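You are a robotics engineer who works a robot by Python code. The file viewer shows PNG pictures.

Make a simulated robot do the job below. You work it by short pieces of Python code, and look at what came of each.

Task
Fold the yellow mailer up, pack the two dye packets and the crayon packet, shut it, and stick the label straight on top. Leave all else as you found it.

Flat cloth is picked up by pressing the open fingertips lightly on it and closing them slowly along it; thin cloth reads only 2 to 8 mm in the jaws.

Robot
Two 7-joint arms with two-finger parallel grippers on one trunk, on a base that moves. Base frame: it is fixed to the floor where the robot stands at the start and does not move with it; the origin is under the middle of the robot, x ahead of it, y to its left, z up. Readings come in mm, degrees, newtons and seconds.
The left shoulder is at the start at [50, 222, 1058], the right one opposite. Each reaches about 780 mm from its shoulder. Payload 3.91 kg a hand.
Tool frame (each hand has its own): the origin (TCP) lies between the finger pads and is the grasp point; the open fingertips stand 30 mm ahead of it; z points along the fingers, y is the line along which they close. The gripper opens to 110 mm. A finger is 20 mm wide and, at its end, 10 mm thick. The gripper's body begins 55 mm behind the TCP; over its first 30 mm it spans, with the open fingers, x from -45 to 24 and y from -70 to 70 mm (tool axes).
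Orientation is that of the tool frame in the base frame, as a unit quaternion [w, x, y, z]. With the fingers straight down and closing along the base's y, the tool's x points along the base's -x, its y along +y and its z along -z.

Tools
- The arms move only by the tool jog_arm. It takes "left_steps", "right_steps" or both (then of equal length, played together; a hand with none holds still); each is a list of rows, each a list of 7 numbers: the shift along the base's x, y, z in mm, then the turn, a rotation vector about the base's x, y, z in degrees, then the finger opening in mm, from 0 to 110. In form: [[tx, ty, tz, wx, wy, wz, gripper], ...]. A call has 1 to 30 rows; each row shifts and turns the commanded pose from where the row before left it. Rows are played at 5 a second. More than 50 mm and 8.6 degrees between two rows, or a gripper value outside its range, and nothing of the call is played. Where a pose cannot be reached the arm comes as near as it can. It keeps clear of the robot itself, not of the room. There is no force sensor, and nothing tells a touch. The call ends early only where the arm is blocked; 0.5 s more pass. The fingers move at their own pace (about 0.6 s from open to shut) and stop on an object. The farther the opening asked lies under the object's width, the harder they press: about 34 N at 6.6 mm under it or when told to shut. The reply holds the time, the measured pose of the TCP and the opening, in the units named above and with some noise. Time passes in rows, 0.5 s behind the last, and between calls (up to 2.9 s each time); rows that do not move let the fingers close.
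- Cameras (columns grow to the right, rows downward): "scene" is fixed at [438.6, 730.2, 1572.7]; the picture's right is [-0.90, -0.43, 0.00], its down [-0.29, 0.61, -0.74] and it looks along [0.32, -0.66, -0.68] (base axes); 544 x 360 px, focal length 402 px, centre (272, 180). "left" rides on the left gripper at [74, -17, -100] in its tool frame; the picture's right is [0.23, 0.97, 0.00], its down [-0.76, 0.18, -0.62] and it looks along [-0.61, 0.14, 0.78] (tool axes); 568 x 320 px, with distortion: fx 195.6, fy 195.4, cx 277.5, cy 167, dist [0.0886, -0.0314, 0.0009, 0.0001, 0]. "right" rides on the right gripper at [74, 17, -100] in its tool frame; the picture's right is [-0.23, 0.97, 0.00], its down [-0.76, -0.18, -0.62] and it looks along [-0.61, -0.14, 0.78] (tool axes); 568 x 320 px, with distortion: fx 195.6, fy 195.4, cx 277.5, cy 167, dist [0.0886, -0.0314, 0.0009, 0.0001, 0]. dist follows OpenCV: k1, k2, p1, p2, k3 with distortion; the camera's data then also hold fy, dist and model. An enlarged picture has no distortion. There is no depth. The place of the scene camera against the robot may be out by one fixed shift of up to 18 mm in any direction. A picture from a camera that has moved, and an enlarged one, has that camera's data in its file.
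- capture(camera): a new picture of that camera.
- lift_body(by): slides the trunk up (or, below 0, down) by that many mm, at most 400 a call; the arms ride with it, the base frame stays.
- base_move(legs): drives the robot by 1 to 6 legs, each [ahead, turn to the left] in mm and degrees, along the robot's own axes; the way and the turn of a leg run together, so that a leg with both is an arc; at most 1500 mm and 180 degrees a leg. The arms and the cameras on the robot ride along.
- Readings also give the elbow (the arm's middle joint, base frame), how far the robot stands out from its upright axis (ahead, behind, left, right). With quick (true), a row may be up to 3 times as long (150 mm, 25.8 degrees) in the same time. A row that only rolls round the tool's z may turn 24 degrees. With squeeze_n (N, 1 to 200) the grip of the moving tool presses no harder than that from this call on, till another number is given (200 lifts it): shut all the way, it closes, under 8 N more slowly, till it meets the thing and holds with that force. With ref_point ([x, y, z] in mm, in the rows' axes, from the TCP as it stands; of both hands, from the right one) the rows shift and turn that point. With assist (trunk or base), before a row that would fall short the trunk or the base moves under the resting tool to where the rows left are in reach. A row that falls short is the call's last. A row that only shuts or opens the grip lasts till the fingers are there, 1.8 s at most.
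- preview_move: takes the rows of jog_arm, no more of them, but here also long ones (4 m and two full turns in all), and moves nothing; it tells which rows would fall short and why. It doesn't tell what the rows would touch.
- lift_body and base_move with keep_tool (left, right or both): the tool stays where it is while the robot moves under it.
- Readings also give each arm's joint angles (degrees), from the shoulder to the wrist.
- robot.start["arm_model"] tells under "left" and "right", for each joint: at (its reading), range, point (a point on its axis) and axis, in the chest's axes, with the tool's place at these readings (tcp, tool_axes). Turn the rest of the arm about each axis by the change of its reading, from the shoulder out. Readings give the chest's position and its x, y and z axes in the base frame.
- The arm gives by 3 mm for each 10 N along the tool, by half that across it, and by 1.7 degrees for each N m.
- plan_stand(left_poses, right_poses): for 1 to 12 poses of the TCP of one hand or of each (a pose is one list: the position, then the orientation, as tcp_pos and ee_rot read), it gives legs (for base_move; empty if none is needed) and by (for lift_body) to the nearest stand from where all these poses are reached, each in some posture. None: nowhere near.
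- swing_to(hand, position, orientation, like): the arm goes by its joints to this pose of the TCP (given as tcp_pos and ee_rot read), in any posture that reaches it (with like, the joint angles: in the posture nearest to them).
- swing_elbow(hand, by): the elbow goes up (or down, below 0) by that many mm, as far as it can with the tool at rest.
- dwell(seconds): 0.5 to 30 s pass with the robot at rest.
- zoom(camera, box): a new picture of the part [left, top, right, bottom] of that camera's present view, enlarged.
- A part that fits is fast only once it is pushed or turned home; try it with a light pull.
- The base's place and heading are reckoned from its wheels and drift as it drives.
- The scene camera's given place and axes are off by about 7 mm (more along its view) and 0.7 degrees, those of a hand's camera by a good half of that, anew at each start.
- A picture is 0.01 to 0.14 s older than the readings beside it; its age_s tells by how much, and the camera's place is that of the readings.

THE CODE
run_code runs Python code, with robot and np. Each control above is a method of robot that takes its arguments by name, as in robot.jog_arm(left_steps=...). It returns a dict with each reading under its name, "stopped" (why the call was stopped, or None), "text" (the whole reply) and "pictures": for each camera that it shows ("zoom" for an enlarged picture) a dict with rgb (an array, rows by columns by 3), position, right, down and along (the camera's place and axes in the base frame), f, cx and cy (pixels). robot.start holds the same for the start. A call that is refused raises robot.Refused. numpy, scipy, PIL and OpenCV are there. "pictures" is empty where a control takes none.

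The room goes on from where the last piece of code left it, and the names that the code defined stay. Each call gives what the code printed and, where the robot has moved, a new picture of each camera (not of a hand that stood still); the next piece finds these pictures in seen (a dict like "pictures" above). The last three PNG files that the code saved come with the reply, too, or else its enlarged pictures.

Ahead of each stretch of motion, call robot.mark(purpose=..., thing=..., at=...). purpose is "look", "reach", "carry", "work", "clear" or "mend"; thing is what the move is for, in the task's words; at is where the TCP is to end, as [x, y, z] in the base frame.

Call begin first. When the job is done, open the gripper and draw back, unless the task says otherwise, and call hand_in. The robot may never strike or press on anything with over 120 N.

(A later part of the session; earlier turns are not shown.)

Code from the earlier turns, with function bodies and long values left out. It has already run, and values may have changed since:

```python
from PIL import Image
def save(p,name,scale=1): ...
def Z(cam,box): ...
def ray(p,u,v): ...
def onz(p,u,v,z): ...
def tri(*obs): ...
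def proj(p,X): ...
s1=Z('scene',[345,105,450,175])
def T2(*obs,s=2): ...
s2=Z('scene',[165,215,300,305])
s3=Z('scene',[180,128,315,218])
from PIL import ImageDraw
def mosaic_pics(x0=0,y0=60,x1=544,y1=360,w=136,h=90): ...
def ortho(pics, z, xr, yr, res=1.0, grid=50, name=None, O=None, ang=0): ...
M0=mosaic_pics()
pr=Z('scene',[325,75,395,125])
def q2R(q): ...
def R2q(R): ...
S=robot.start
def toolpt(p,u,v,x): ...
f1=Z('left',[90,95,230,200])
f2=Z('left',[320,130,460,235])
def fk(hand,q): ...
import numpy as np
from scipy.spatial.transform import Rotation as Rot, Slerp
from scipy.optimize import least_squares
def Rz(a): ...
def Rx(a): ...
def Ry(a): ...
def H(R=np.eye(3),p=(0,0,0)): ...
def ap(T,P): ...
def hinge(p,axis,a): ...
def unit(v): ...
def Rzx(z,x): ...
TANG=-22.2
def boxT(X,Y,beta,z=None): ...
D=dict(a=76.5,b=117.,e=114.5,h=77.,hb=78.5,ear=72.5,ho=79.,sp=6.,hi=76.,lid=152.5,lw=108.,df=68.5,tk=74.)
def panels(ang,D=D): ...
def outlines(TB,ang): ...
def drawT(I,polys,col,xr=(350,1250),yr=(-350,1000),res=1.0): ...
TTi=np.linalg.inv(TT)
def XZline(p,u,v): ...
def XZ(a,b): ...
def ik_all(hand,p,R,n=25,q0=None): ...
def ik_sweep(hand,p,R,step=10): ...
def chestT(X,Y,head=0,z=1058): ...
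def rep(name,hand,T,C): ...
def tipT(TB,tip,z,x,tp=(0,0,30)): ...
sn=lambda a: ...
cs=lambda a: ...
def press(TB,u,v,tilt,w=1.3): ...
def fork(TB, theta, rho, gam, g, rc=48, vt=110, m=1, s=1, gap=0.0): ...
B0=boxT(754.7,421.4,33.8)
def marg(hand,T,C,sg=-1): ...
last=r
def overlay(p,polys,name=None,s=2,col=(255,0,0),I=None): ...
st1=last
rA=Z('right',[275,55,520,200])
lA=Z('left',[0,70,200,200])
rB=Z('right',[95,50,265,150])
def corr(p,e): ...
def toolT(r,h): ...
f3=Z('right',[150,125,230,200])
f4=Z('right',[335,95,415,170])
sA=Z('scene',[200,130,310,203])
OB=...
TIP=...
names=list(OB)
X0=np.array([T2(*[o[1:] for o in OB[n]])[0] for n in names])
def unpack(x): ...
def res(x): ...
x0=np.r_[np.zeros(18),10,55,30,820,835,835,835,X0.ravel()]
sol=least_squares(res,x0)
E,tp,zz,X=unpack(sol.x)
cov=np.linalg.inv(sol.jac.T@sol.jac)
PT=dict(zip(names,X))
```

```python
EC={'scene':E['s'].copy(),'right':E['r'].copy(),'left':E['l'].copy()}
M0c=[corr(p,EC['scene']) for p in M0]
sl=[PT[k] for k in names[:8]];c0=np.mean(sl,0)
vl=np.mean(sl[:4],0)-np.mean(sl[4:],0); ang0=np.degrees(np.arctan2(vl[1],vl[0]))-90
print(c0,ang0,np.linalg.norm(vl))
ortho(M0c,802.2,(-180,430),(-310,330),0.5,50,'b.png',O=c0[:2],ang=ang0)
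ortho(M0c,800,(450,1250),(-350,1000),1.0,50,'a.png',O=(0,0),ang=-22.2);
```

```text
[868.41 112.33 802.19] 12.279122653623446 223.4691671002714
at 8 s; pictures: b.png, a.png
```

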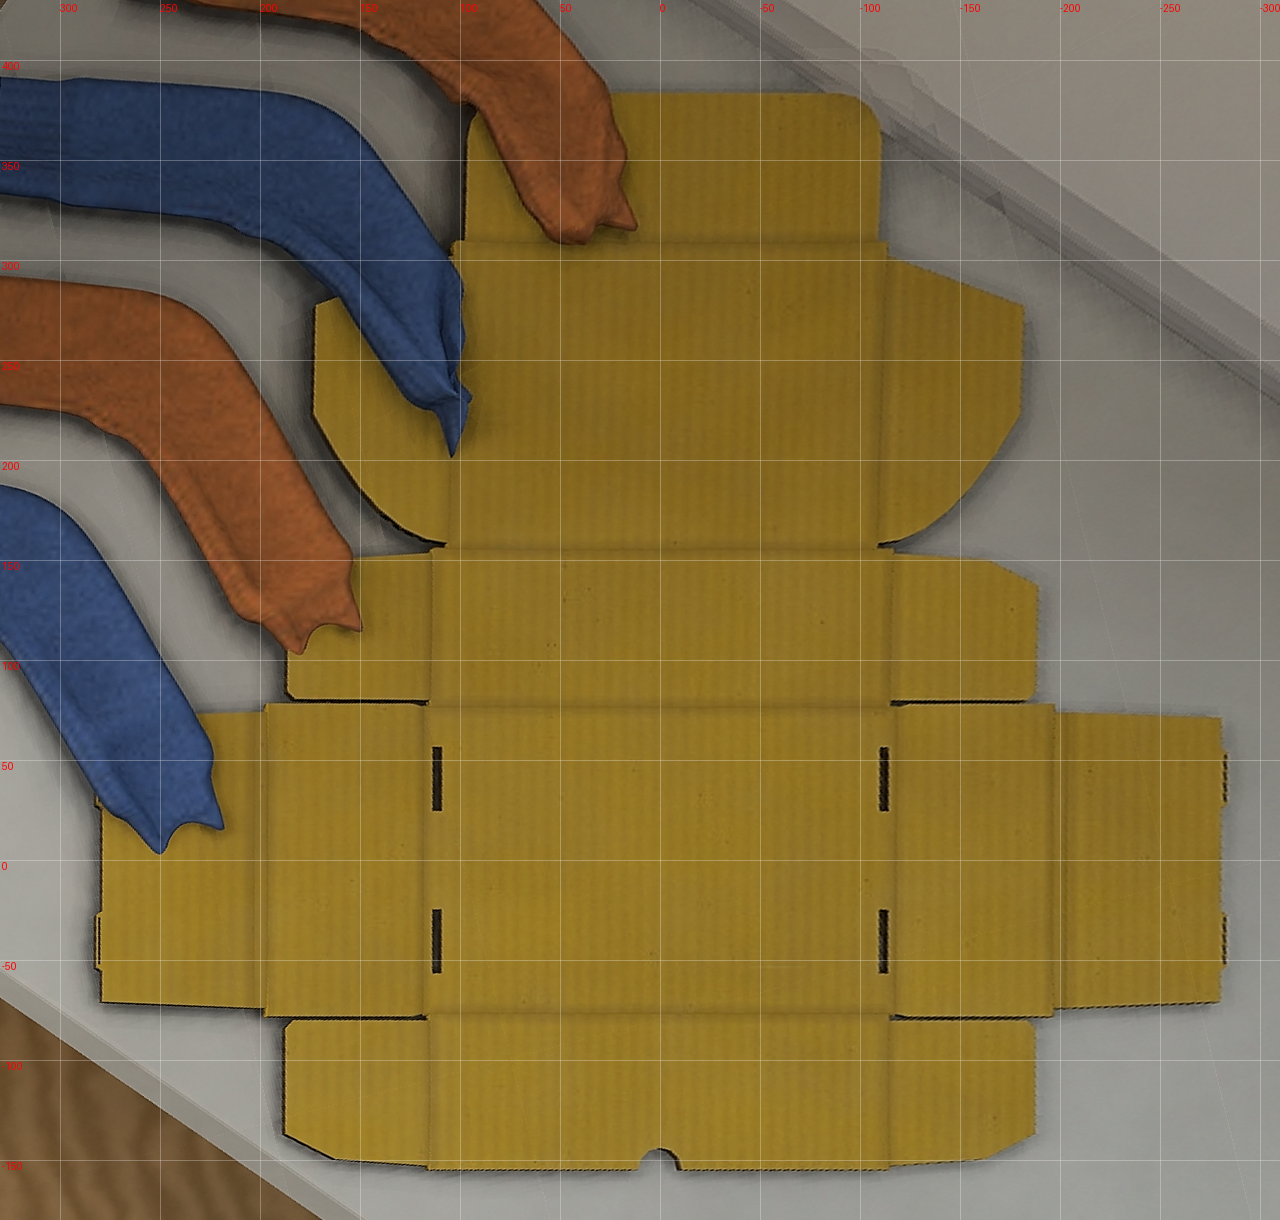

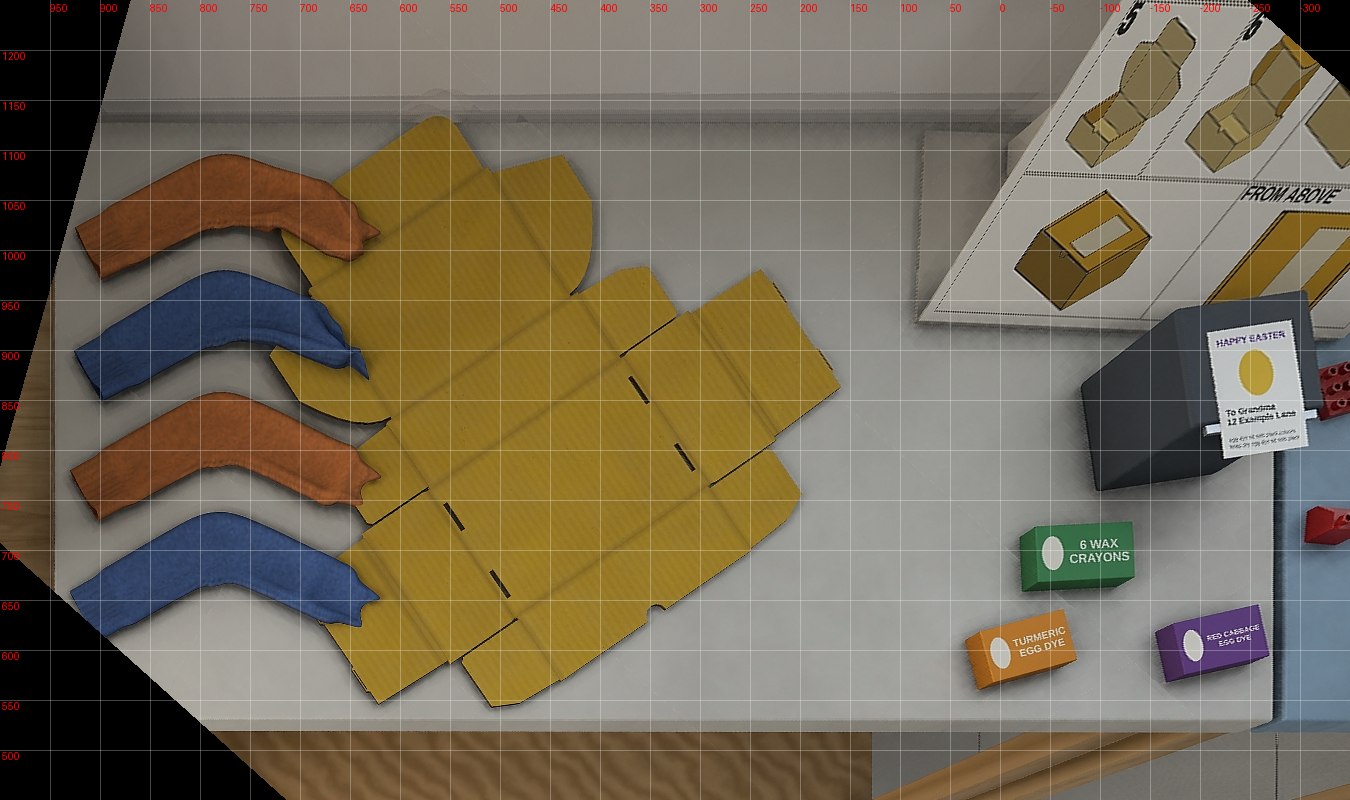

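```python
ZT=800.0; XE=531.0
D.update(a=77.,b=117.5,e=115.,h=77.5,hb=78.5,ear=72.5,ho=79.5,sp=6.,hi=77.,lid=153.,lw=108.5,df=68.5,tk=74.)
cT=ap(TTi,c0); print(cT,ang0-TANG)
B0=boxT(cT[0],cT[1],ang0-TANG,801.0)
CMD={h:toolT(last,h) for h in('left','right')}; GR={'left':110.,'right':110.}
def chest(r=None):
    r=r or last; return H(np.array(r['chest axes']).T,r['chest position'])
def interp(A,B,t):
    rv=Rot.from_matrix(B[:3,:3]@A[:3,:3].T).as_rotvec()
    return H(Rot.from_rotvec(rv*t).as_matrix()@A[:3,:3],A[:3,3]+(B[:3,3]-A[:3,3])*t)
def dist2(A,B): return np.linalg.norm(B[:3,3]-A[:3,3]),np.degrees(Rot.from_matrix(B[:3,:3]@A[:3,:3].T).magnitude())
def path(h,wps,start=None,g0=None):
    """wps: (T,grip,mm per row[,deg per row]) -> list of (T,grip), one per row"""
    A=CMD[h] if start is None else start; g=GR[h] if g0 is None else g0; out=[]
    for w in wps:
        T,g1,st=w[:3]; sd=w[3] if len(w)>3 else 8.0
        if T is None: T=A
        if g1 is None: g1=g
        d,a=dist2(A,T); n=max(1,int(np.ceil(max(d/st,a/sd)-1e-6)))
        for k in range(1,n+1): out.append((interp(A,T,k/n),g+(g1-g)*k/n))
        A,g=T,g1
    return out
def rows_of(h,seq):
    A=CMD[h];R=[]
    for T,g in seq:
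        rv=np.degrees(Rot.from_matrix(T[:3,:3]@A[:3,:3].T).as_rotvec())
        R.append([float(x) for x in (*(T[:3,3]-A[:3,3]),*rv,min(110,max(0,g)))]);A=T
    return R
def pad(L,R):
    n=max(len(L or []),len(R or []))
    f=lambda s: None if not s else list(s)+[s[-1]]*(n-len(s))
    return f(L),f(R),n
def status(r=None):
    r=r or last
    for h in('left','right'):
        T=toolT(r,h); e=T[:3,3]-CMD[h][:3,3]; rv=np.degrees(Rot.from_matrix(T[:3,:3]@CMD[h][:3,:3].T).as_rotvec())
        print(h,'tcp',T[:3,3],'err',e,'rot err',rv,'grip',r[h+'_gripper_width'],'q',r[h+'_joint angles'])
    print('t',r['t'],'chest',r['chest position'],'stopped',r['stopped'])
KNOWN=('t:','left_','right_','trunk travel','robot x','stands out','chest ')
def extra(r):
    for ln in r['text'].split('\n'):
        if not ln.startswith(KNOWN): print('>>',ln)
def preview(L=None,R=None):
    L,R,n=pad(L,R);kw={}
    k=max(1,int(np.ceil(n/30)))
    idx=sorted(set(list(range(k-1,n,k))+[n-1]))[-30:]
    if L: kw['left_steps']=rows_of('left',[L[i] for i in idx])
    if R: kw['right_steps']=rows_of('right',[R[i] for i in idx])
    print('preview',n,'rows:',robot.preview_move(**kw)['text'])
LOG=[]
def go(L=None,R=None,quiet=False,**kw):
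    global last
    L,R,n=pad(L,R)
    for i in range(0,n,30):
        a={}
        if L: a['left_steps']=rows_of('left',L[i:i+30])
        if R: a['right_steps']=rows_of('right',R[i:i+30])
        r=robot.jog_arm(**a,**kw); last=r; LOG.append(r); extra(r)
        for h,s_ in(('left',L),('right',R)):
            if s_: CMD[h],GR[h]=s_[i:i+30][-1]
        if r['stopped']:
            print('STOPPED',r['stopped']); break
    if not quiet: status()
    return r
def up(T,d): T=T.copy();T[:3,3]+=np.array([0,0,d]) if np.isscalar(d) else np.array(d);return T
def cam(name): return corr(robot.capture(camera=name)['pictures'][name],EC[name])
def ZC(name,box): return corr(Z(name,box),EC[name])
Tpre=up(press(B0,5,-55,35,1.2),70)
Tl=np.linalg.inv(chest())@Tpre
o=[k for k in ik_sweep('right',Tl[:3,3],Tl[:3,:3]) if k[1][5]<0]
for mg,q,e in o: print(round(mg),q.round(0),e.round(0))
print(last['right_joint angles'])
```

```text
[761.59 432.13 802.19] 34.47912265362345
6 [ 48. -17.  -1.  53.  -6. -67.  -7.] [ 274. -137. -177.]
2 [ 48. -21.   8.  53. -13. -66. -12.] [ 270. -119. -172.]
6 [  95.    1. -141.   53.  104.  -25.   40.] [ 348. -215.   11.]
16 [  92.    4. -131.   53.   94.  -29.   41.] [ 348. -229.   -3.]
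25 [  89.    7. -122.   53.   85.  -34.   41.] [ 347. -241.  -18.]
32 [  85.    9. -113.   53.   77.  -38.   40.] [ 345. -250.  -36.]
33 [  80.   10. -103.   53.   69.  -43.   38.] [ 341. -256.  -54.]
34 [ 76.  11. -93.  53.  62. -47.  35.] [ 337. -258.  -73.]
34 [ 72.  11. -83.  53.  55. -51.  32.] [ 332. -258.  -92.]
33 [ 67.  10. -73.  53.  49. -54.  29.] [ 326. -254. -110.]
31 [ 63.   8. -64.  53.  42. -57.  25.] [ 319. -247. -127.]
29 [ 59.   6. -54.  53.  35. -60.  21.] [ 312. -237. -142.]
26 [ 56.   3. -45.  53.  28. -63.  16.] [ 305. -224. -155.]
23 [ 53.  -0. -36.  53.  21. -64.  12.] [ 298. -209. -166.]
19 [ 51.  -4. -27.  53.  15. -66.   7.] [ 291. -193. -174.]
15 [ 49.  -8. -18.  53.   8. -67.   2.] [ 285. -175. -178.]
11 [ 48. -12. -10.  53.   1. -67.  -3.] [ 279. -156. -179.]
[-20.1, 131.0, 44.0, 118.2, -48.6, 85.7, -130.5]
at 8 s; pictures: none, as the robot has not moved
```

```python
qa=np.array(last['right_joint angles']);qb=np.array([80,10,-103,53,69,-43,38.])
np.set_printoptions(precision=1)
for t in np.linspace(0,1,11):
    p,R,pts,_=fk('right',qa+(qb-qa)*t); W=TTi@chest()
    print(round(t,1),ap(W,p),ap(W,pts[5]),ap(W,pts[3]))
print(ap(TTi,Tpre[:3,3]))
```

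```text
0.0 [ 529.9  117.2 1187.1] [ 529.9  117.1 1377.1] [ 400.8 -140.9 1385.6]
0.1 [ 567.4  109.9 1210.8] [ 571.2   17.  1376.5] [ 373.9 -191.2 1344.3]
0.2 [ 622.6   85.3 1239.2] [ 599.3  -74.1 1339.9] [ 358.5 -224.8 1288.1]
0.3 [ 688.5   43.  1246.4] [ 623.3 -133.7 1272. ] [ 358.6 -238.5 1224.7]
0.4 [ 757.1    7.2 1213.1] [ 649.8 -147.6 1188.4] [ 374.7 -231.4 1163.1]
0.5 [ 818.8   10.1 1142.2] [ 678.4 -113.5 1109. ] [ 404.4 -204.3 1111.8]
0.6 [ 860.8   66.4 1056.1] [ 703.9  -40.5 1049.6] [ 442.7 -160.2 1077.9]
0.7 [871.6 162.2 979.4] [ 719.4   55.  1017.5] [ 482.7 -103.3 1065. ]
0.8 [851.5 264.4 925.5] [ 721.6  155.4 1011.2] [ 517.2  -38.6 1073.6]
0.9 [815.9 342.5 897.4] [ 712.4  247.3 1025.1] [ 539.7   28.8 1100.9]
1.0 [785.8 384.7 897.6] [ 696.8  324.4 1054.3] [ 545.7   94.3 1141.3]
[789.4 384.5 902.5]
at 8 s; pictures: none, as the robot has not moved
```

```python
robot.mark(purpose='reach',thing='yellow mailer',at=press(B0,5,-55,35,1.2)[:3,3].tolist())
last=robot.swing_to(hand='right',position=Tpre[:3,3].tolist(),orientation=R2q(Tpre[:3,:3]),like=qb.tolist())
CMD['right']=Tpre; extra(last); status()
rC=ZC('right',[120,0,450,200])
slots=lambda TB:[ap(TB,[(m*24.5,s*109.5,1.2),(m*56.3,s*109.5,1.2),(m*56.3,s*114,1.2),(m*24.5,s*114,1.2)]) for m in(1,-1) for s in(1,-1)]
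overlay(rC,list(outlines(up(B0,1.2),{}).values())+slots(B0),'a.png')
rD=cam('right');overlay(rD,list(outlines(up(B0,1.2),{}).values())+slots(B0),'b.png');
```

```text
left tcp [ 600.   555.7 1108.1] err [ 0.3 -0.2  0. ] rot err [ 0.1 -0.   0. ] grip 110.0 q [3.0, 99.8, 9.4, 111.3, 103.8, -97.9, 22.9]
right tcp [876.9  58.1 903.3] err [0.7 0.4 0.8] rot err [ 0.1  0.1 -0.1] grip 109.9 q [78.0, 10.6, -97.9, 52.7, 65.9, -44.6, 36.7]
t 12.7 chest [225.6, 167.5, 1199.9] stopped None
at 13 s; pictures: scene, right, a.png, b.png
```

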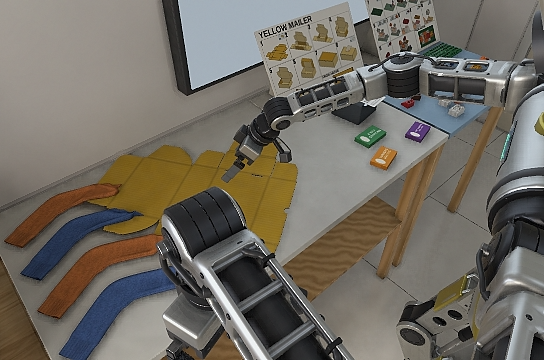

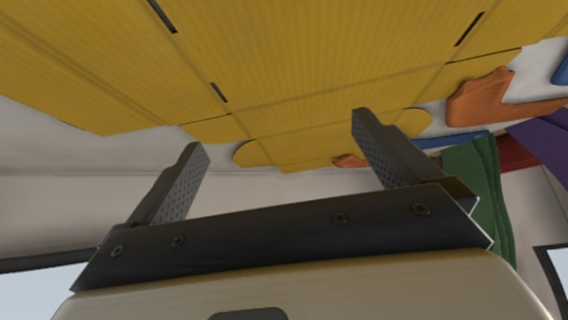

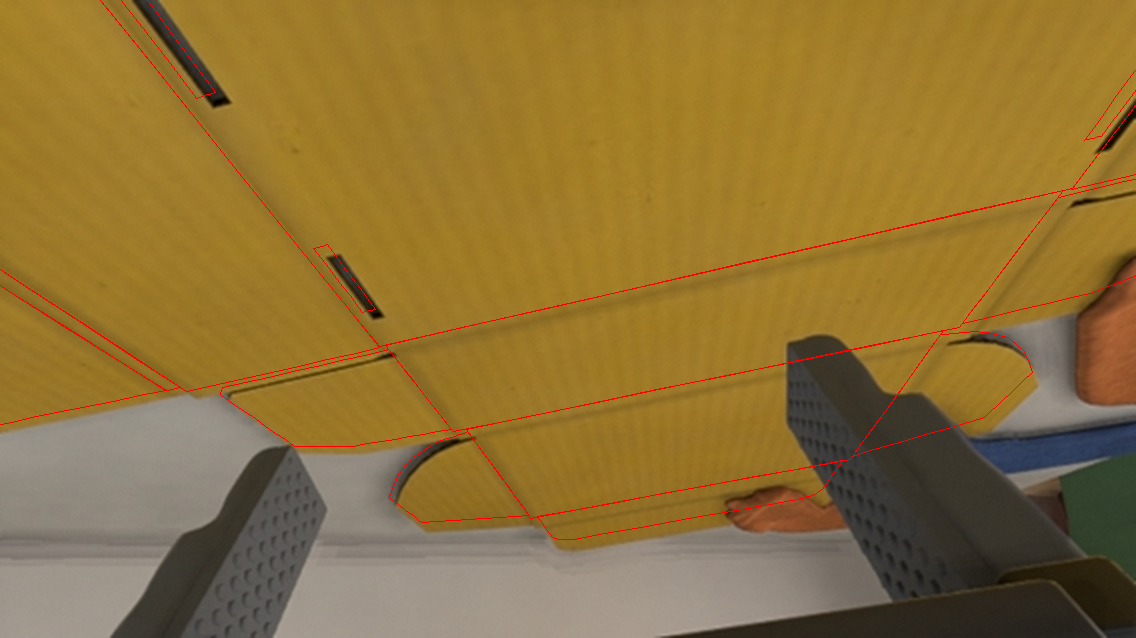

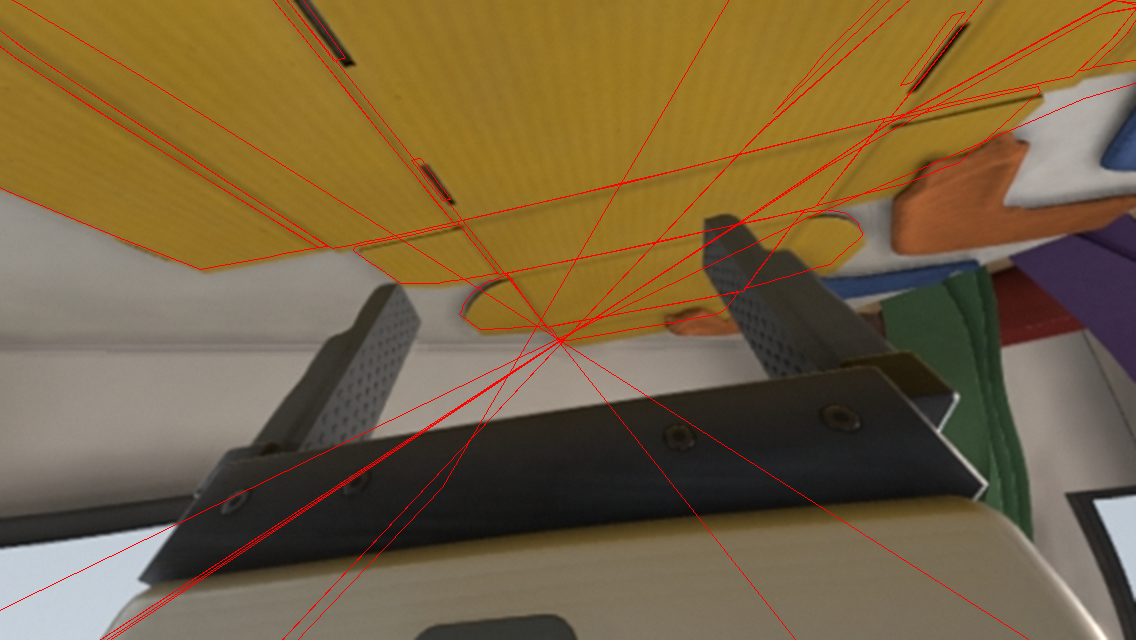

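```python
def raw(p,name):
    # undo corr
    e=EC[name];R2=np.stack([p['right'],p['down'],p['along']],1);R=R2@Rot.from_rotvec(np.radians(e[3:6])).as_matrix().T
    q=dict(p);q['right'],q['down'],q['along']=R.T;q['position']=p['position']-R@e[:3];return q
rCr=raw(rC,'right'); rE=Z('right',[420,0,568,83]); save(rE,'b.png',2)
sB=Z('scene',[210,115,300,190])
def boxpts(x,y,z): return np.array([(a,b,c) for a in x for b in y for c in z],float)
def wire(T,x,y,z):
    P=ap(T,boxpts(x,y,z)); return [P[[0,1,3,2]],P[[4,5,7,6]],P[[0,1,5,4]],P[[2,3,7,6]]]
def handwire(T,g):
    W=[]
    for s_ in(1,-1): W+=wire(T,(-10,10),(s_*g/2,s_*(g/2+10)),(-44,30))
    return W
overlay(corr(sB,EC['scene']),handwire(toolT(last,'right'),110),'a.png'); save(sB,'c.png',2)
```

```text
at 13 s; pictures: b.png, a.png, c.png
```

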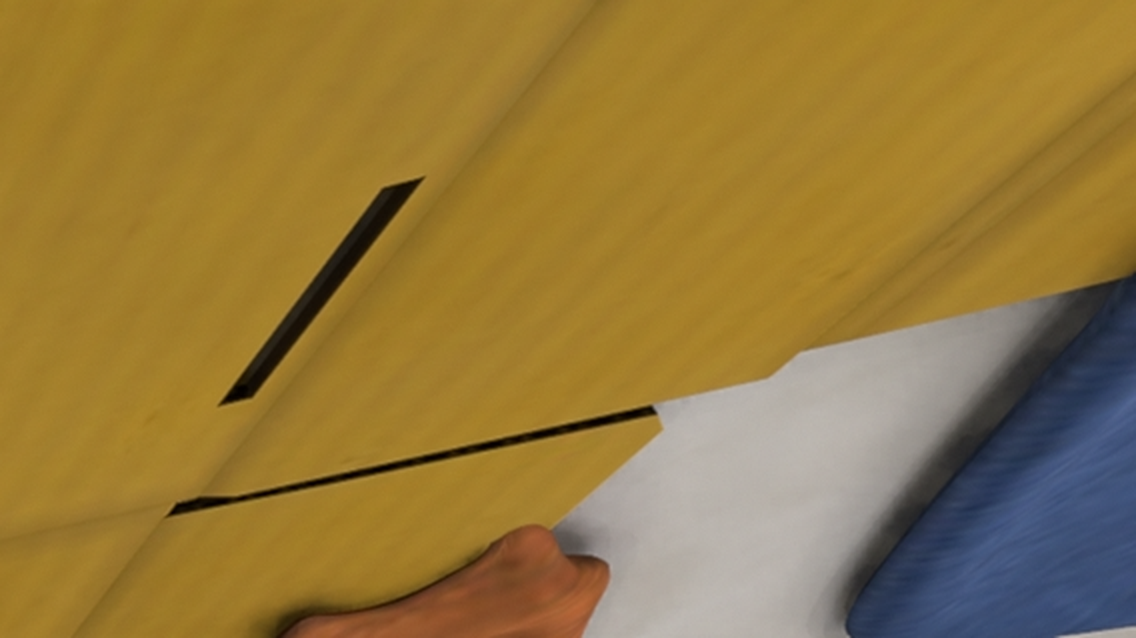

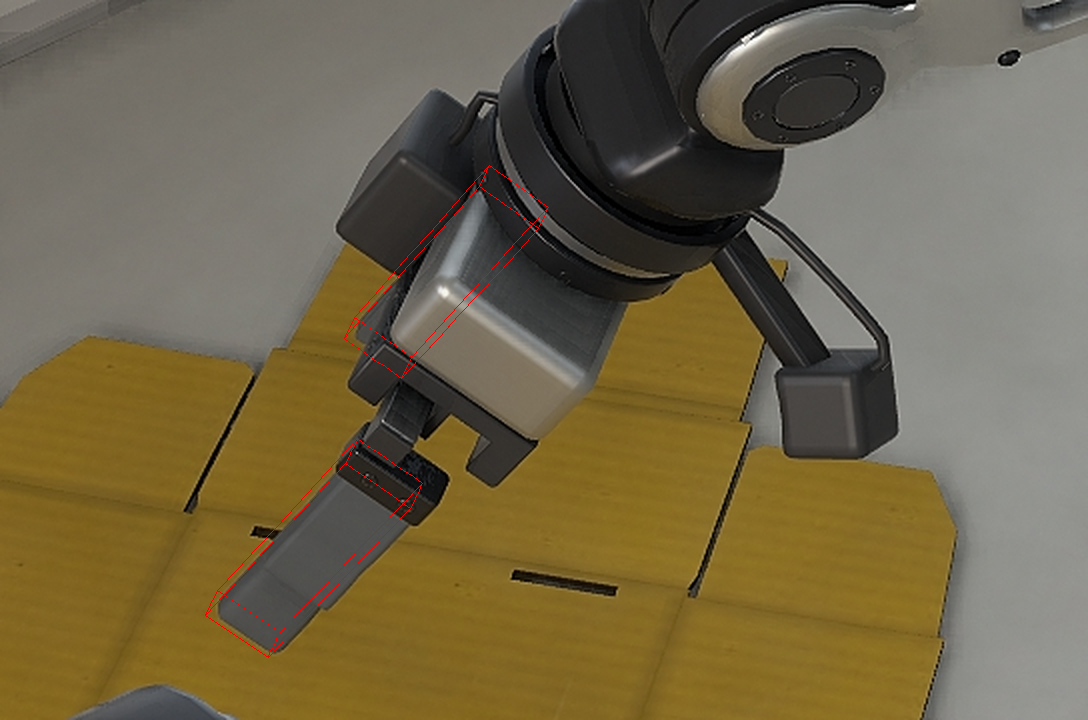

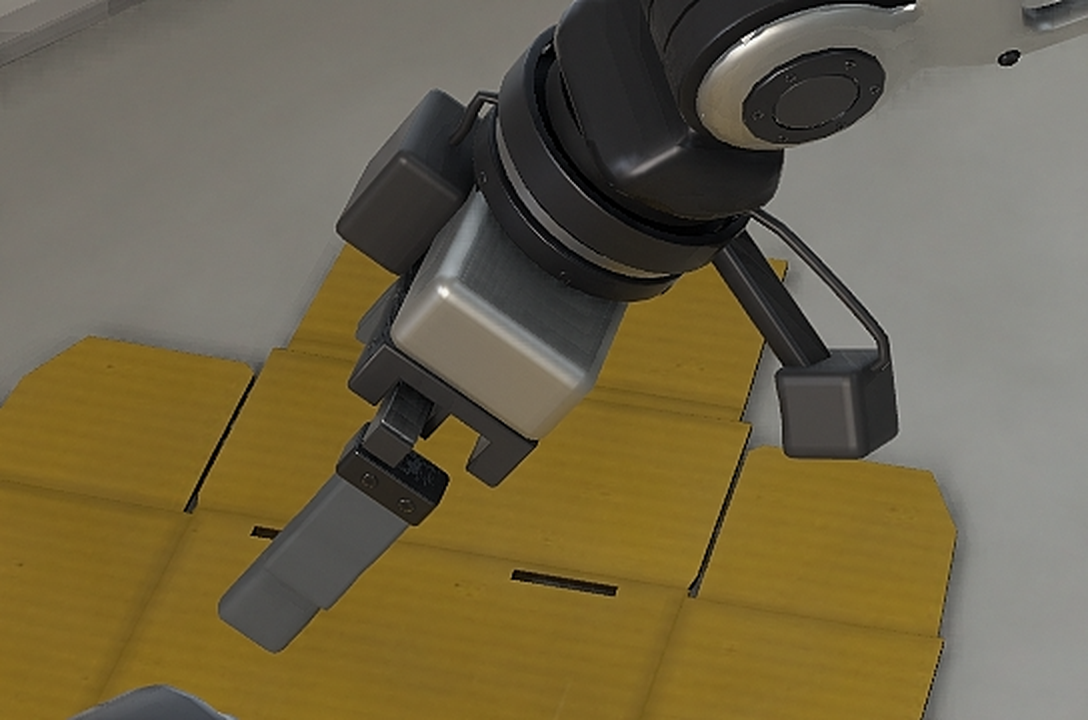

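```python
OB['sFR0'].append(('r',rCr,221,104));OB['sBR0'].append(('r',rCr,333,257));OB['sBR1'].append(('r',rCr,377,317))
OB['sBL1']+=[('r',rCr,1102,151),('r',rE,236,401)];OB['sBL0'].append(('r',rE,403,183))
TIPS=[('s',sB,246,636,np.array([0,62,30.]),toolT(last,'right'),8)]
res0=res
def res(x):
    E,tp,zz,X=unpack(x);r=[]
    for n,P in zip(names,X):
        for c,p,u,v in OB[n]:
            w=max(1.5,2*p['f']*np.radians(.08)) if c!='s' else 1.5
            r+=list((proj(corr(p,E[c]),P)*2-(u,v))/w)
        if n[0] in'sogp': r.append((P[2]-zz['sogp'.index(n[0])])/(0.3 if n[1] in 'BF' and n[2:3]!='w' or n[0]!='s' else 0.8))
    for c,p,u,v,sx,sy,T in TIP: r+=list((proj(corr(p,E[c]),ap(T,(sx*tp[0],sy*tp[1],tp[2])))*2-(u,v))/5)
    for c,p,u,v,P,T,w in TIPS: r+=list((proj(corr(p,E[c]),ap(T,P))*2-(u,v))/w)
    r+=list(E['s']/[12,12,15,.7,.7,.7])+list(E['r']/[2.5,2.5,3,.4,.4,.4])+list(E['l']/[2.5,2.5,3,.4,.4,.4])+list((tp-[10,55,30])/[1,.6,.7])
    return np.array(r)
sol=least_squares(res,sol.x);E,tp,zz,X=unpack(sol.x)
np.set_printoptions(precision=2)
print(sol.cost,len(sol.fun),np.abs(sol.fun).max());print(E,tp,zz)
cov=np.linalg.inv(sol.jac.T@sol.jac);print(np.sqrt(np.diag(cov))[:25])
PT=dict(zip(names,X))
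sl=[PT[k] for k in names[:8]];c0=np.mean(sl,0)
vl=np.mean(sl[:4],0)-np.mean(sl[4:],0); ang0=np.degrees(np.arctan2(vl[1],vl[0]))-90
print(c0,ang0,np.linalg.norm(vl)); np.set_printoptions(precision=1)
```

```text
24.477174109380048 219 1.6874935275541012
{'s': array([-7.42,  3.6 , -3.83, -0.21, -0.24, -0.14]), 'r': array([ 1.13, -0.89,  0.48, -0.4 ,  0.57, -0.27]), 'l': array([ 0.28,  0.82,  1.26,  0.01, -0.04, -0.4 ])} [ 9.76 56.01 29.54] [806.47 816.23 816.83 815.77]
[2.26 2.76 1.75 0.14 0.13 0.1  0.29 0.6  1.02 0.11 0.06 0.09 0.38 0.72 1.19 0.17 0.07 0.12 0.2  0.4  0.65 0.77 1.5  1.53 2.15]
[867.57 115.02 806.51] 12.38678178981084 222.82469800696913
at 13 s; pictures: none, as the robot has not moved
```

```python
EC={'scene':E['s'].copy(),'right':E['r'].copy(),'left':E['l'].copy()}
M0c=[corr(p,EC['scene']) for p in M0]
ZT=804.0
cT=ap(TTi,c0); B0=boxT(cT[0],cT[1],ang0-TANG,805.2); print(cT,ang0-TANG)
# table edge again
for (u,v) in[(600,676),(1000,336)]: print('edge',ap(TTi,onz(corr(s1,EC['scene']),u/2,v/2,ZT)))
for (u,v) in[(480,712),(1080,262)]: print('edge',ap(TTi,onz(corr(s2,EC['scene']),u/2,v/2,ZT)))
R=path('right',[(press(B0,5,-55,35,12),80,25),(press(B0,5,-55,35,-2.5),80,5)])
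preview(R=R); go(R=R)
T=toolT(last,'right'); print('tip',ap(np.linalg.inv(B0),ap(T,[(10,45,30),(10,-45,30)])))
```

```text
[759.8 434.3 806.5] 34.58678178981084
edge [527.3  -9.1 804. ]
edge [ 537.8 -234.8  804. ]
edge [529.8 630.2 804. ]
edge [529.4 408.1 804. ]
preview 6 rows: every row is in reach
>> right joints allow a turn about the tool's z of: [150.0, -200.0]
left tcp [ 599.8  555.7 1108.4] err [ 0.1 -0.2  0.3] rot err [ 0.1 -0.   0. ] grip 110.0 q [3.1, 99.8, 9.4, 111.3, 103.8, -97.9, 22.9]
right tcp [875.1  61.2 833.8] err [-0.3  0.8  0.8] rot err [ 0.1  0.1 -0.2] grip 80.1 q [69.9, 4.5, -97.1, 39.4, 65.0, -37.3, 31.4]
t 14.3 chest [225.4, 167.5, 1199.9] stopped None
tip [[  4.9  -9.1  -1.6]
 [  4.6 -99.1  -1.8]]
at 14 s; pictures: scene, right
```

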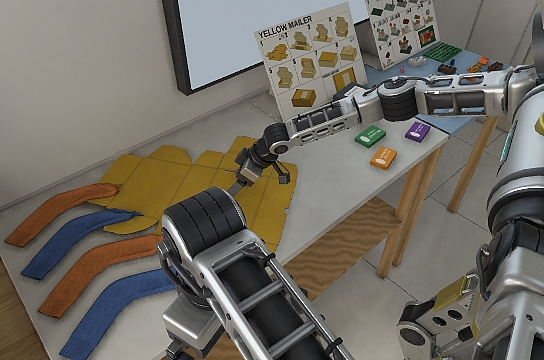

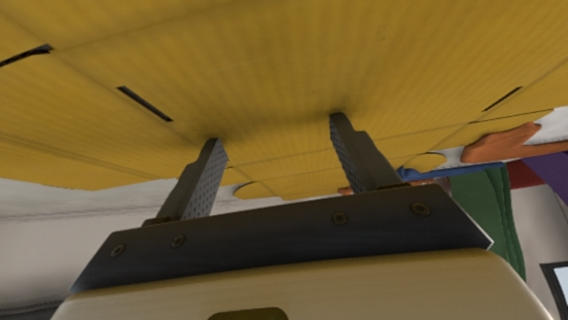

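```python
rF=Z('right',[100,70,260,160]); rG=Z('right',[300,90,400,146]); rH=Z('right',[450,65,550,122])
save(rF,'a.png',2);save(rG,'b.png',2);save(rH,'c.png',2)
```

```text
at 14 s; pictures: a.png, b.png, c.png
```

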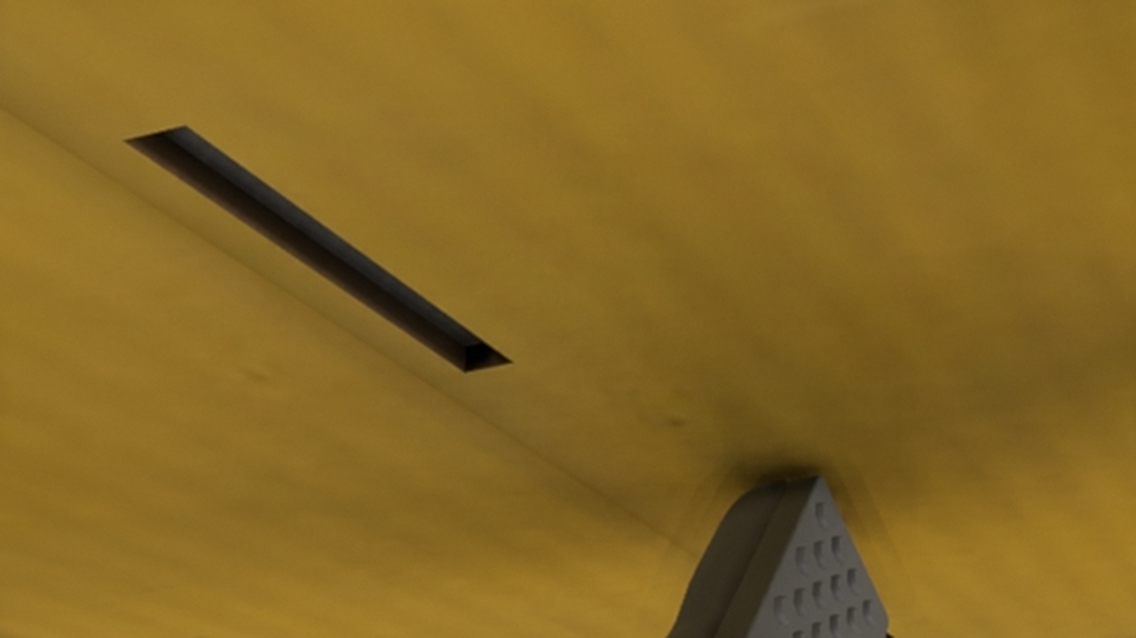

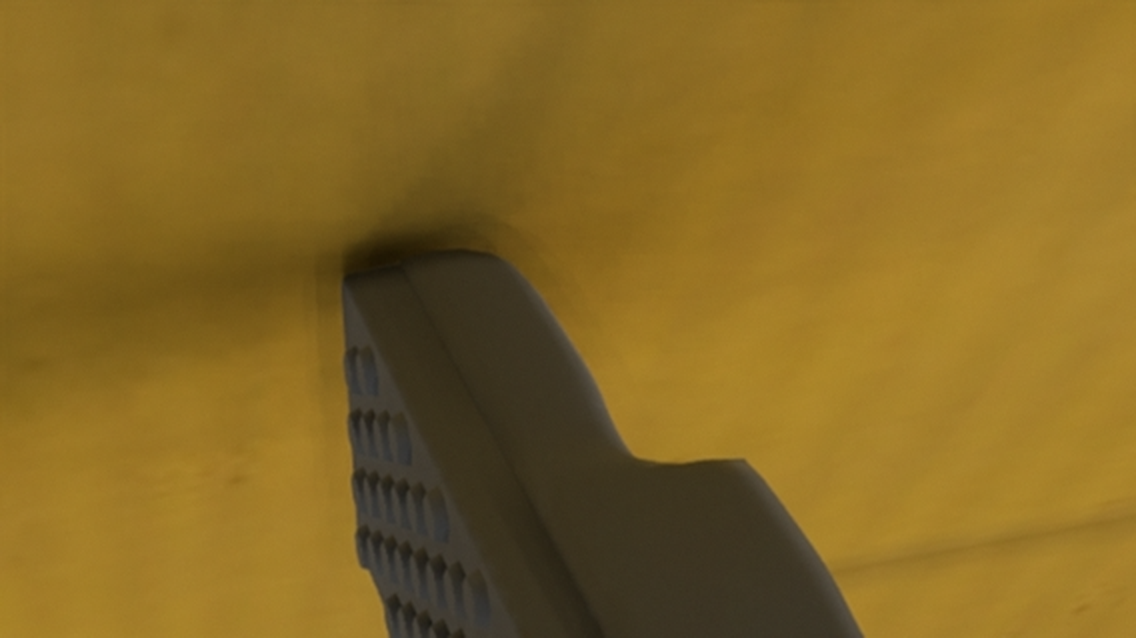

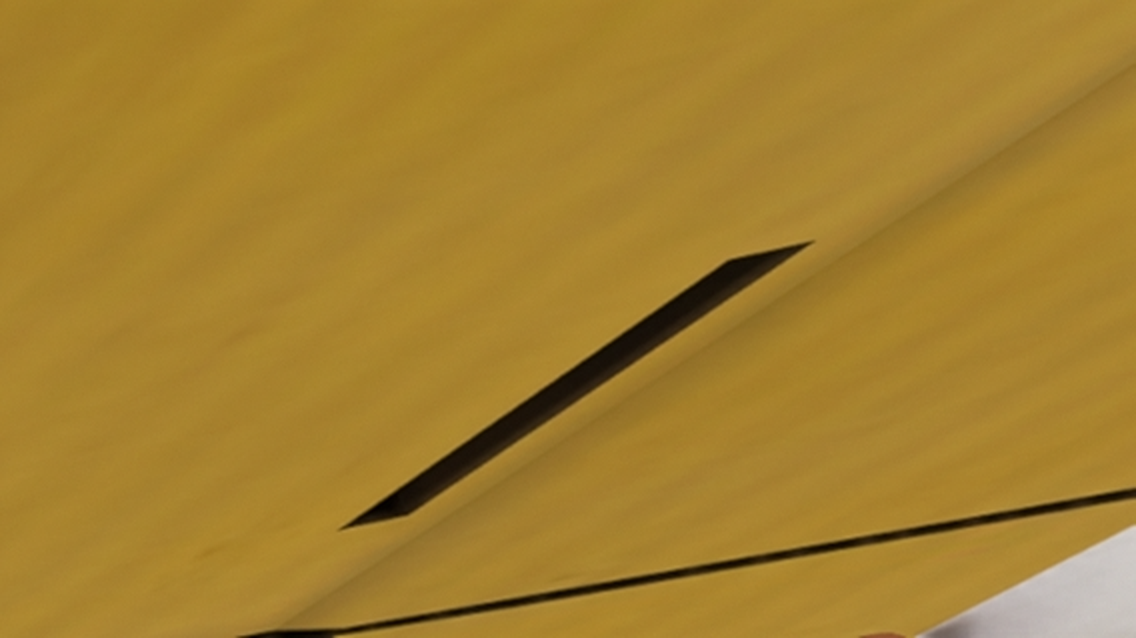

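```python
OB['sFR0'].append(('r',rF,154,133));OB['sFR0'].pop()   # (that slot is the back-right or front-right one: check by projection)
for k in names[:8]: print(k,proj(corr(rF,EC['right']),PT[k])*2,proj(corr(rH,EC['right']),PT[k])*2)
```

```text
sBL1 [2646.   325.9] [373.6 551.7]
sBL0 [2889.4  163.6] [766.2 289.9]
sFL0 [3601.2 -310.3] [1914.1 -474.3]
sFL1 [4640.7 -994.6] [ 3590.4 -1577.8]
sBR1 [882.  654.1] [-2471.   1080.8]
sBR0 [775.1 581.1] [-2643.4   963.1]
sFR0 [490.3 386.6] [-3102.6   649.6]
sFR1 [165.1 166.9] [-3627.1   295.3]
at 14 s; pictures: none, as the robot has not moved
```

```python
OB['sFR1'].append(('r',rF,154,133));OB['sFR0'].append(('r',rF,489,367))
OB['sBL1'].append(('r',rH,374,522));OB['sBL0'].append(('r',rH,773,250))
sol=least_squares(res,sol.x);E,tp,zz,X=unpack(sol.x)
np.set_printoptions(precision=2)
print(sol.cost,len(sol.fun),np.abs(sol.fun).max());print(E,tp,zz)
cov=np.linalg.inv(sol.jac.T@sol.jac);print(np.sqrt(np.diag(cov))[:25])
PT=dict(zip(names,X))
sl=[PT[k] for k in names[:8]];c0=np.mean(sl,0)
vl=np.mean(sl[:4],0)-np.mean(sl[4:],0); ang0=np.degrees(np.arctan2(vl[1],vl[0]))-90
print(c0,ang0,np.linalg.norm(vl)); np.set_printoptions(precision=1)
```

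```text
71.09112546179017 227 4.240500863272559
{'s': array([-9.8 ,  2.52, -7.99, -0.32, -0.02, -0.14]), 'r': array([ 1.26,  0.64, -1.49,  0.01,  0.45, -0.13]), 'l': array([ 0.3 ,  0.92, -0.14, -0.04, -0.01, -0.13])} [ 9.86 56.58 29.31] [805.91 816.83 817.38 816.7 ]
[2.23 2.75 1.65 0.14 0.13 0.1  0.28 0.53 0.95 0.07 0.06 0.07 0.38 0.7  1.15 0.16 0.07 0.11 0.2  0.39 0.64 0.65 1.43 1.46 2.09]
[865.88 115.29 805.92] 12.1766044466832 224.05585020566102
at 14 s; pictures: none, as the robot has not moved
```

```python
for k in('sFR1','sFR0','sBL1','sBL0'): OB[k].pop()
rI=Z('right',[0,30,80,75]); save(rI,'a.png',2)
rJ=Z('right',[150,105,290,185]); save(rJ,'b.png',2)
obs=[(rF,124,141,(-56.3,-114)),(rF,186,125,(-56.3,-109)),(rF,465,372,(-24.5,-114)),(rF,513,363,(-24.5,-109)),
     (rH,339,529,(56.3,109)),(rH,410,515,(56.3,114)),(rH,731,260,(24.5,109)),(rH,815,240,(24.5,114))]
for e in (EC['right'],E['r'],np.zeros(6)):
    def f(x):
        T=B0@H(Rot.from_rotvec(np.radians(x[3:6])).as_matrix(),x[:3])
        return np.r_[np.concatenate([proj(corr(p,e),ap(T,(*P,1.3)))*2-(u,v) for p,u,v,P in obs])/3,x[3:5]/1.0]
    s_=least_squares(f,np.zeros(6));print(s_.x,s_.cost)
    T=B0@H(Rot.from_rotvec(np.radians(s_.x[3:6])).as_matrix(),s_.x[:3])
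    print(ap(np.linalg.inv(T),ap(toolT(last,'right'),[(10,45,30),(10,-45,30)])))
```

```text
[-0.5 -0.1 -2.   0.1 -0.3  0.2] 4.961239110125958
[[  5.4  -9.1   0.3]
 [  4.9 -99.1   0.2]]
[-2.4  0.1 -0.7  0.2  0.1  0.1] 4.944615243575904
[[  7.3  -9.2  -0.9]
 [  6.9 -99.2  -0.8]]
[-1.2 -2.2 -2.   0.2  0.1 -0.4] 4.94971611199156
[[  6.1  -6.9   0.4]
 [  6.5 -96.9   0.5]]
at 14 s; pictures: a.png, b.png
```

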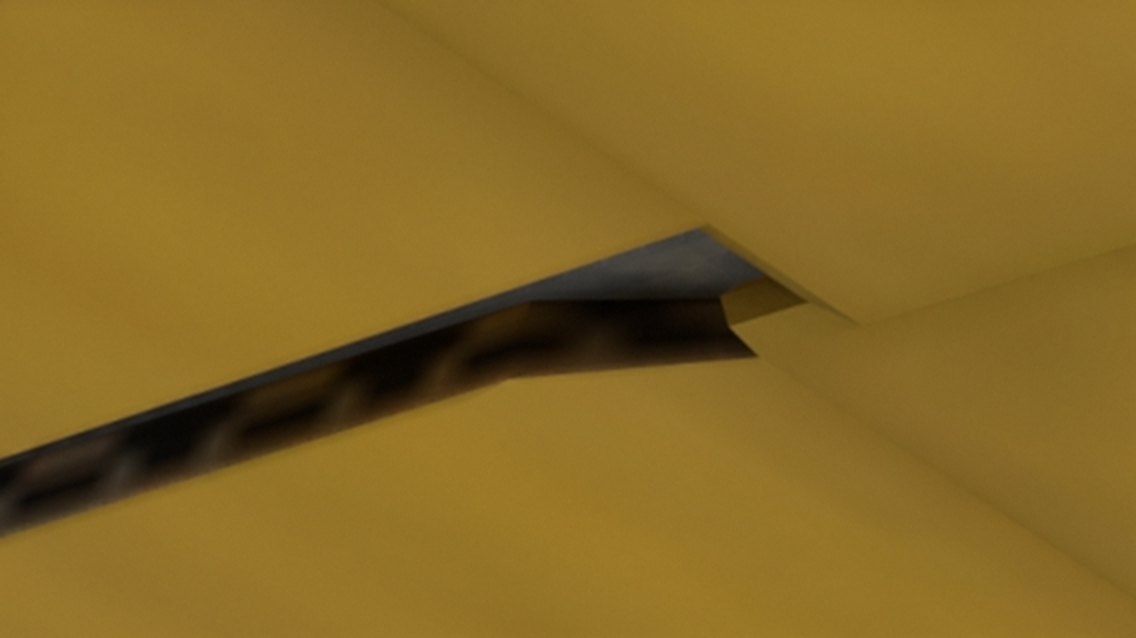

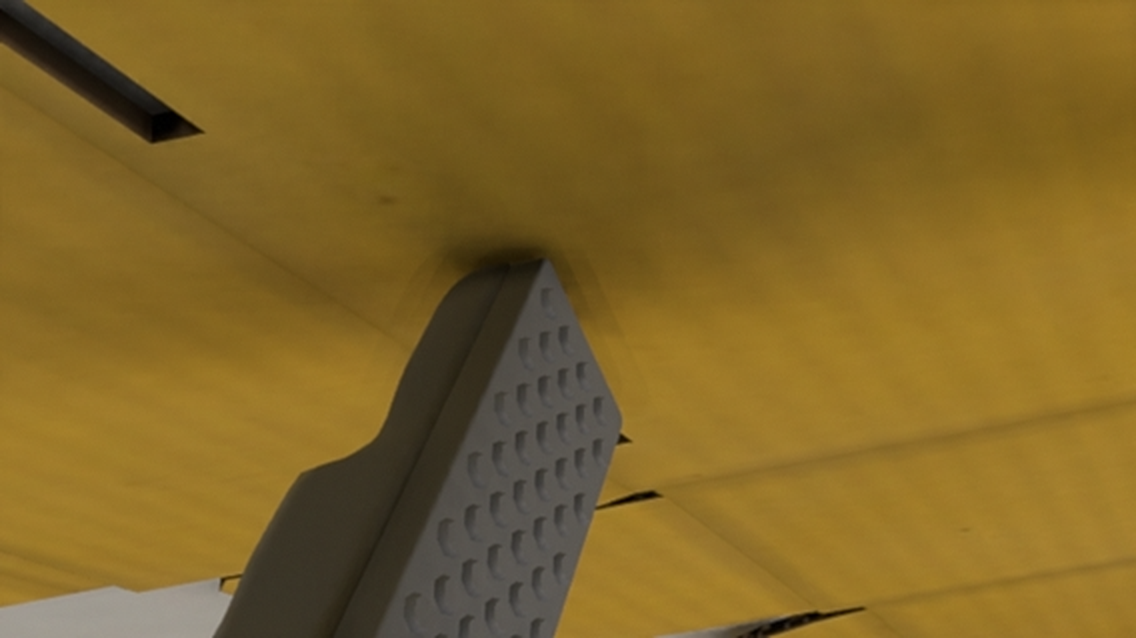

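```python
ZT=802.3; B0=boxT(cT[0],cT[1],ang0-TANG,ZT+1.0)
robot.mark(purpose='carry',thing='yellow mailer',at=press(boxT(561,250,62),5,-55,35,0)[:3,3].tolist())
go(R=path('right',[(up(CMD['right'],-3),80,5)]))
T=toolT(last,'right'); print('tip',ap(np.linalg.inv(B0),ap(T,[(10,45,30),(10,-45,30)])))
base_img=ortho(M0c,ZT+1,(250,1150),(-350,1000),1.0,50,None,O=(0,0),ang=TANG)
I=base_img.copy()
DR=[(715,320,35),(640,272,46),(590,252,56),(560,243,62)]
for (X_,Y_,b),c in zip(DR,['cyan','magenta','white','red']):
    drawT(I,outlines(boxT(X_,Y_,b),{}).values(),c,xr=(250,1150))
I.save('a.png')
```

```text
>> right joints allow a turn about the tool's z of: [150.0, -200.0]
left tcp [ 599.5  555.9 1108.4] err [-0.2  0.   0.3] rot err [ 0.1 -0.   0. ] grip 110.0 q [3.1, 99.8, 9.4, 111.3, 103.8, -97.9, 22.9]
right tcp [874.8  61.1 833.5] err [-0.6  0.7  3.5] rot err [ 0.1 -0.1 -0.1] grip 80.0 q [69.8, 4.7, -97.2, 39.7, 64.4, -36.9, 31.9]
t 14.8 chest [225.1, 167.7, 1199.9] stopped None
tip [[  4.7  -9.2  -0. ]
 [  4.9 -99.2  -0.2]]
at 15 s; pictures: scene, a.png
```

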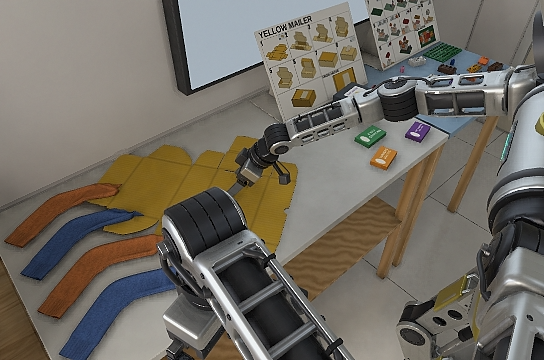

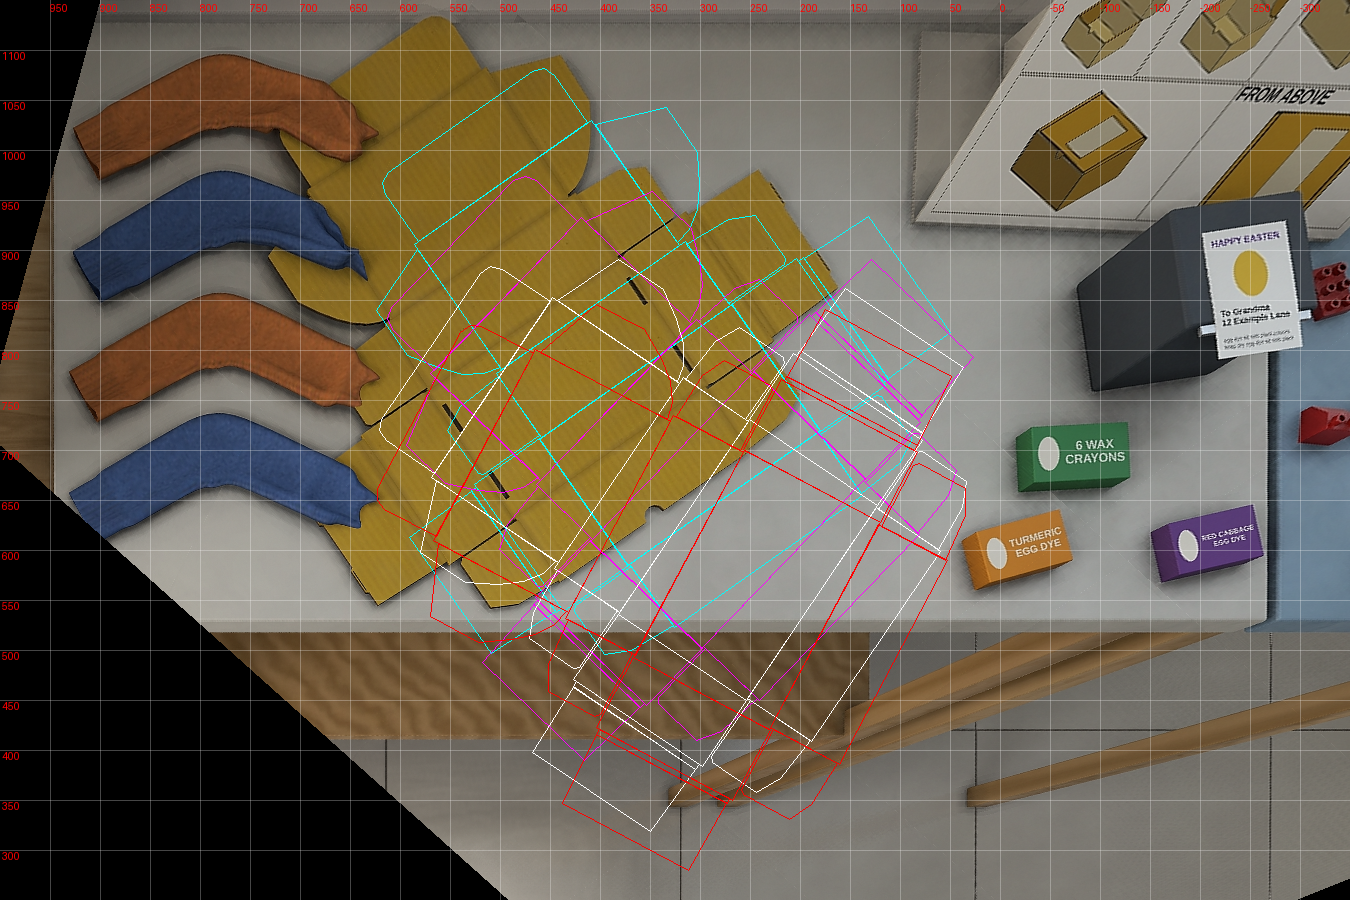

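```python
scn=cam('scene'); Ci=np.linalg.inv(chest())
def onrobot(u,v,y):
    o,d=ray(scn,u,v);o=ap(Ci,o);d=Ci[:3,:3]@d; P=o+d*(y-o[1])/d[1]; return P+[0,0,1200]
for uv in[(400,335),(440,295),(470,272),(492,245),(497,190),(505,130)]: print(uv,onrobot(*uv,50),onrobot(*uv,0))
B1=boxT(560,243,62,ZT+1)
print('corner rel robot',ap(Ci,ap(B1,[(-72,281,0),(72,281,0),(-140,187,0)])))
PW=-3.6
Lw=up(fork(B1,0,0,0,100,vt=250),70)
Rs=path('right',[(press(boxT(715,320,35,ZT+1),5,-55,35,PW),80,10)])
Ls=path('left',[(Lw,100,30,7.5)])
print(len(Rs),len(Ls)); preview(Ls,Rs)
```

```text
(400, 335) [138.6  50.  659.3] [136.2   0.  574.4]
(440, 295) [103.1  50.  865.2] [ 97.4   0.  799.5]
(470, 272) [ 77.7  50.  963.5] [ 69.6   0.  906.9]
(492, 245) [  69.6   50.  1046.3] [ 60.9   0.  997.4]
(497, 190) [ 101.2   50.  1156.3] [  95.3    0.  1117.6]
(505, 130) [ 126.5   50.  1255.7] [ 123.     0.  1226.3]
corner rel robot [[ 147.7   29.5 -396.7]
 [ 249.2  131.5 -396.7]
 [ 166.3  -85.  -396.7]]
13 14
preview 14 rows: every row is in reach
at 15 s; pictures: scene
```

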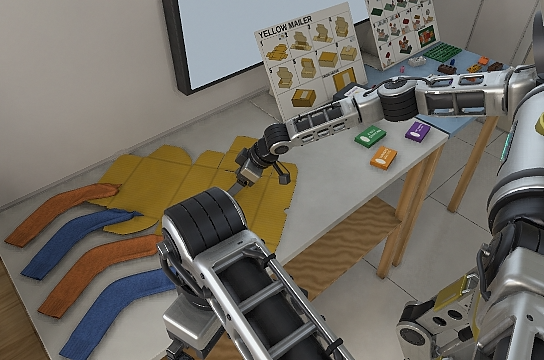

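```python
go(Ls,Rs)
def wide(name='a.png',polys=None,box=(0,100,400,360)):
    p=ZC('scene',list(box)); overlay(p,polys or [],name); return p
Bc=boxT(715,320,35,ZT+1)
p=wide('a.png',list(outlines(up(Bc,1),{}).values()))
```

```text
>> left joints allow a turn about the tool's z of: [40.0, -220.0]
>> right joints allow a turn about the tool's z of: [190.0, -260.0]
left tcp [534.2 316.2 922.2] err [-0.6  1.3  0.2] rot err [ 0.1 -0.2  0.4] grip 99.9 q [-37.5, -0.3, 19.3, 124.4, 102.1, -60.6, -1.9]
right tcp [789.6 -28.3 833.1] err [-1.6  0.1  3.1] rot err [ 0.2 -0.5 -0.1] grip 80.0 q [71.4, 32.5, -102.2, 79.0, 47.5, -38.6, 52.3]
t 18.6 chest [224.1, 167.6, 1197.6] stopped None
at 19 s; pictures: scene, right, left, a.png
```

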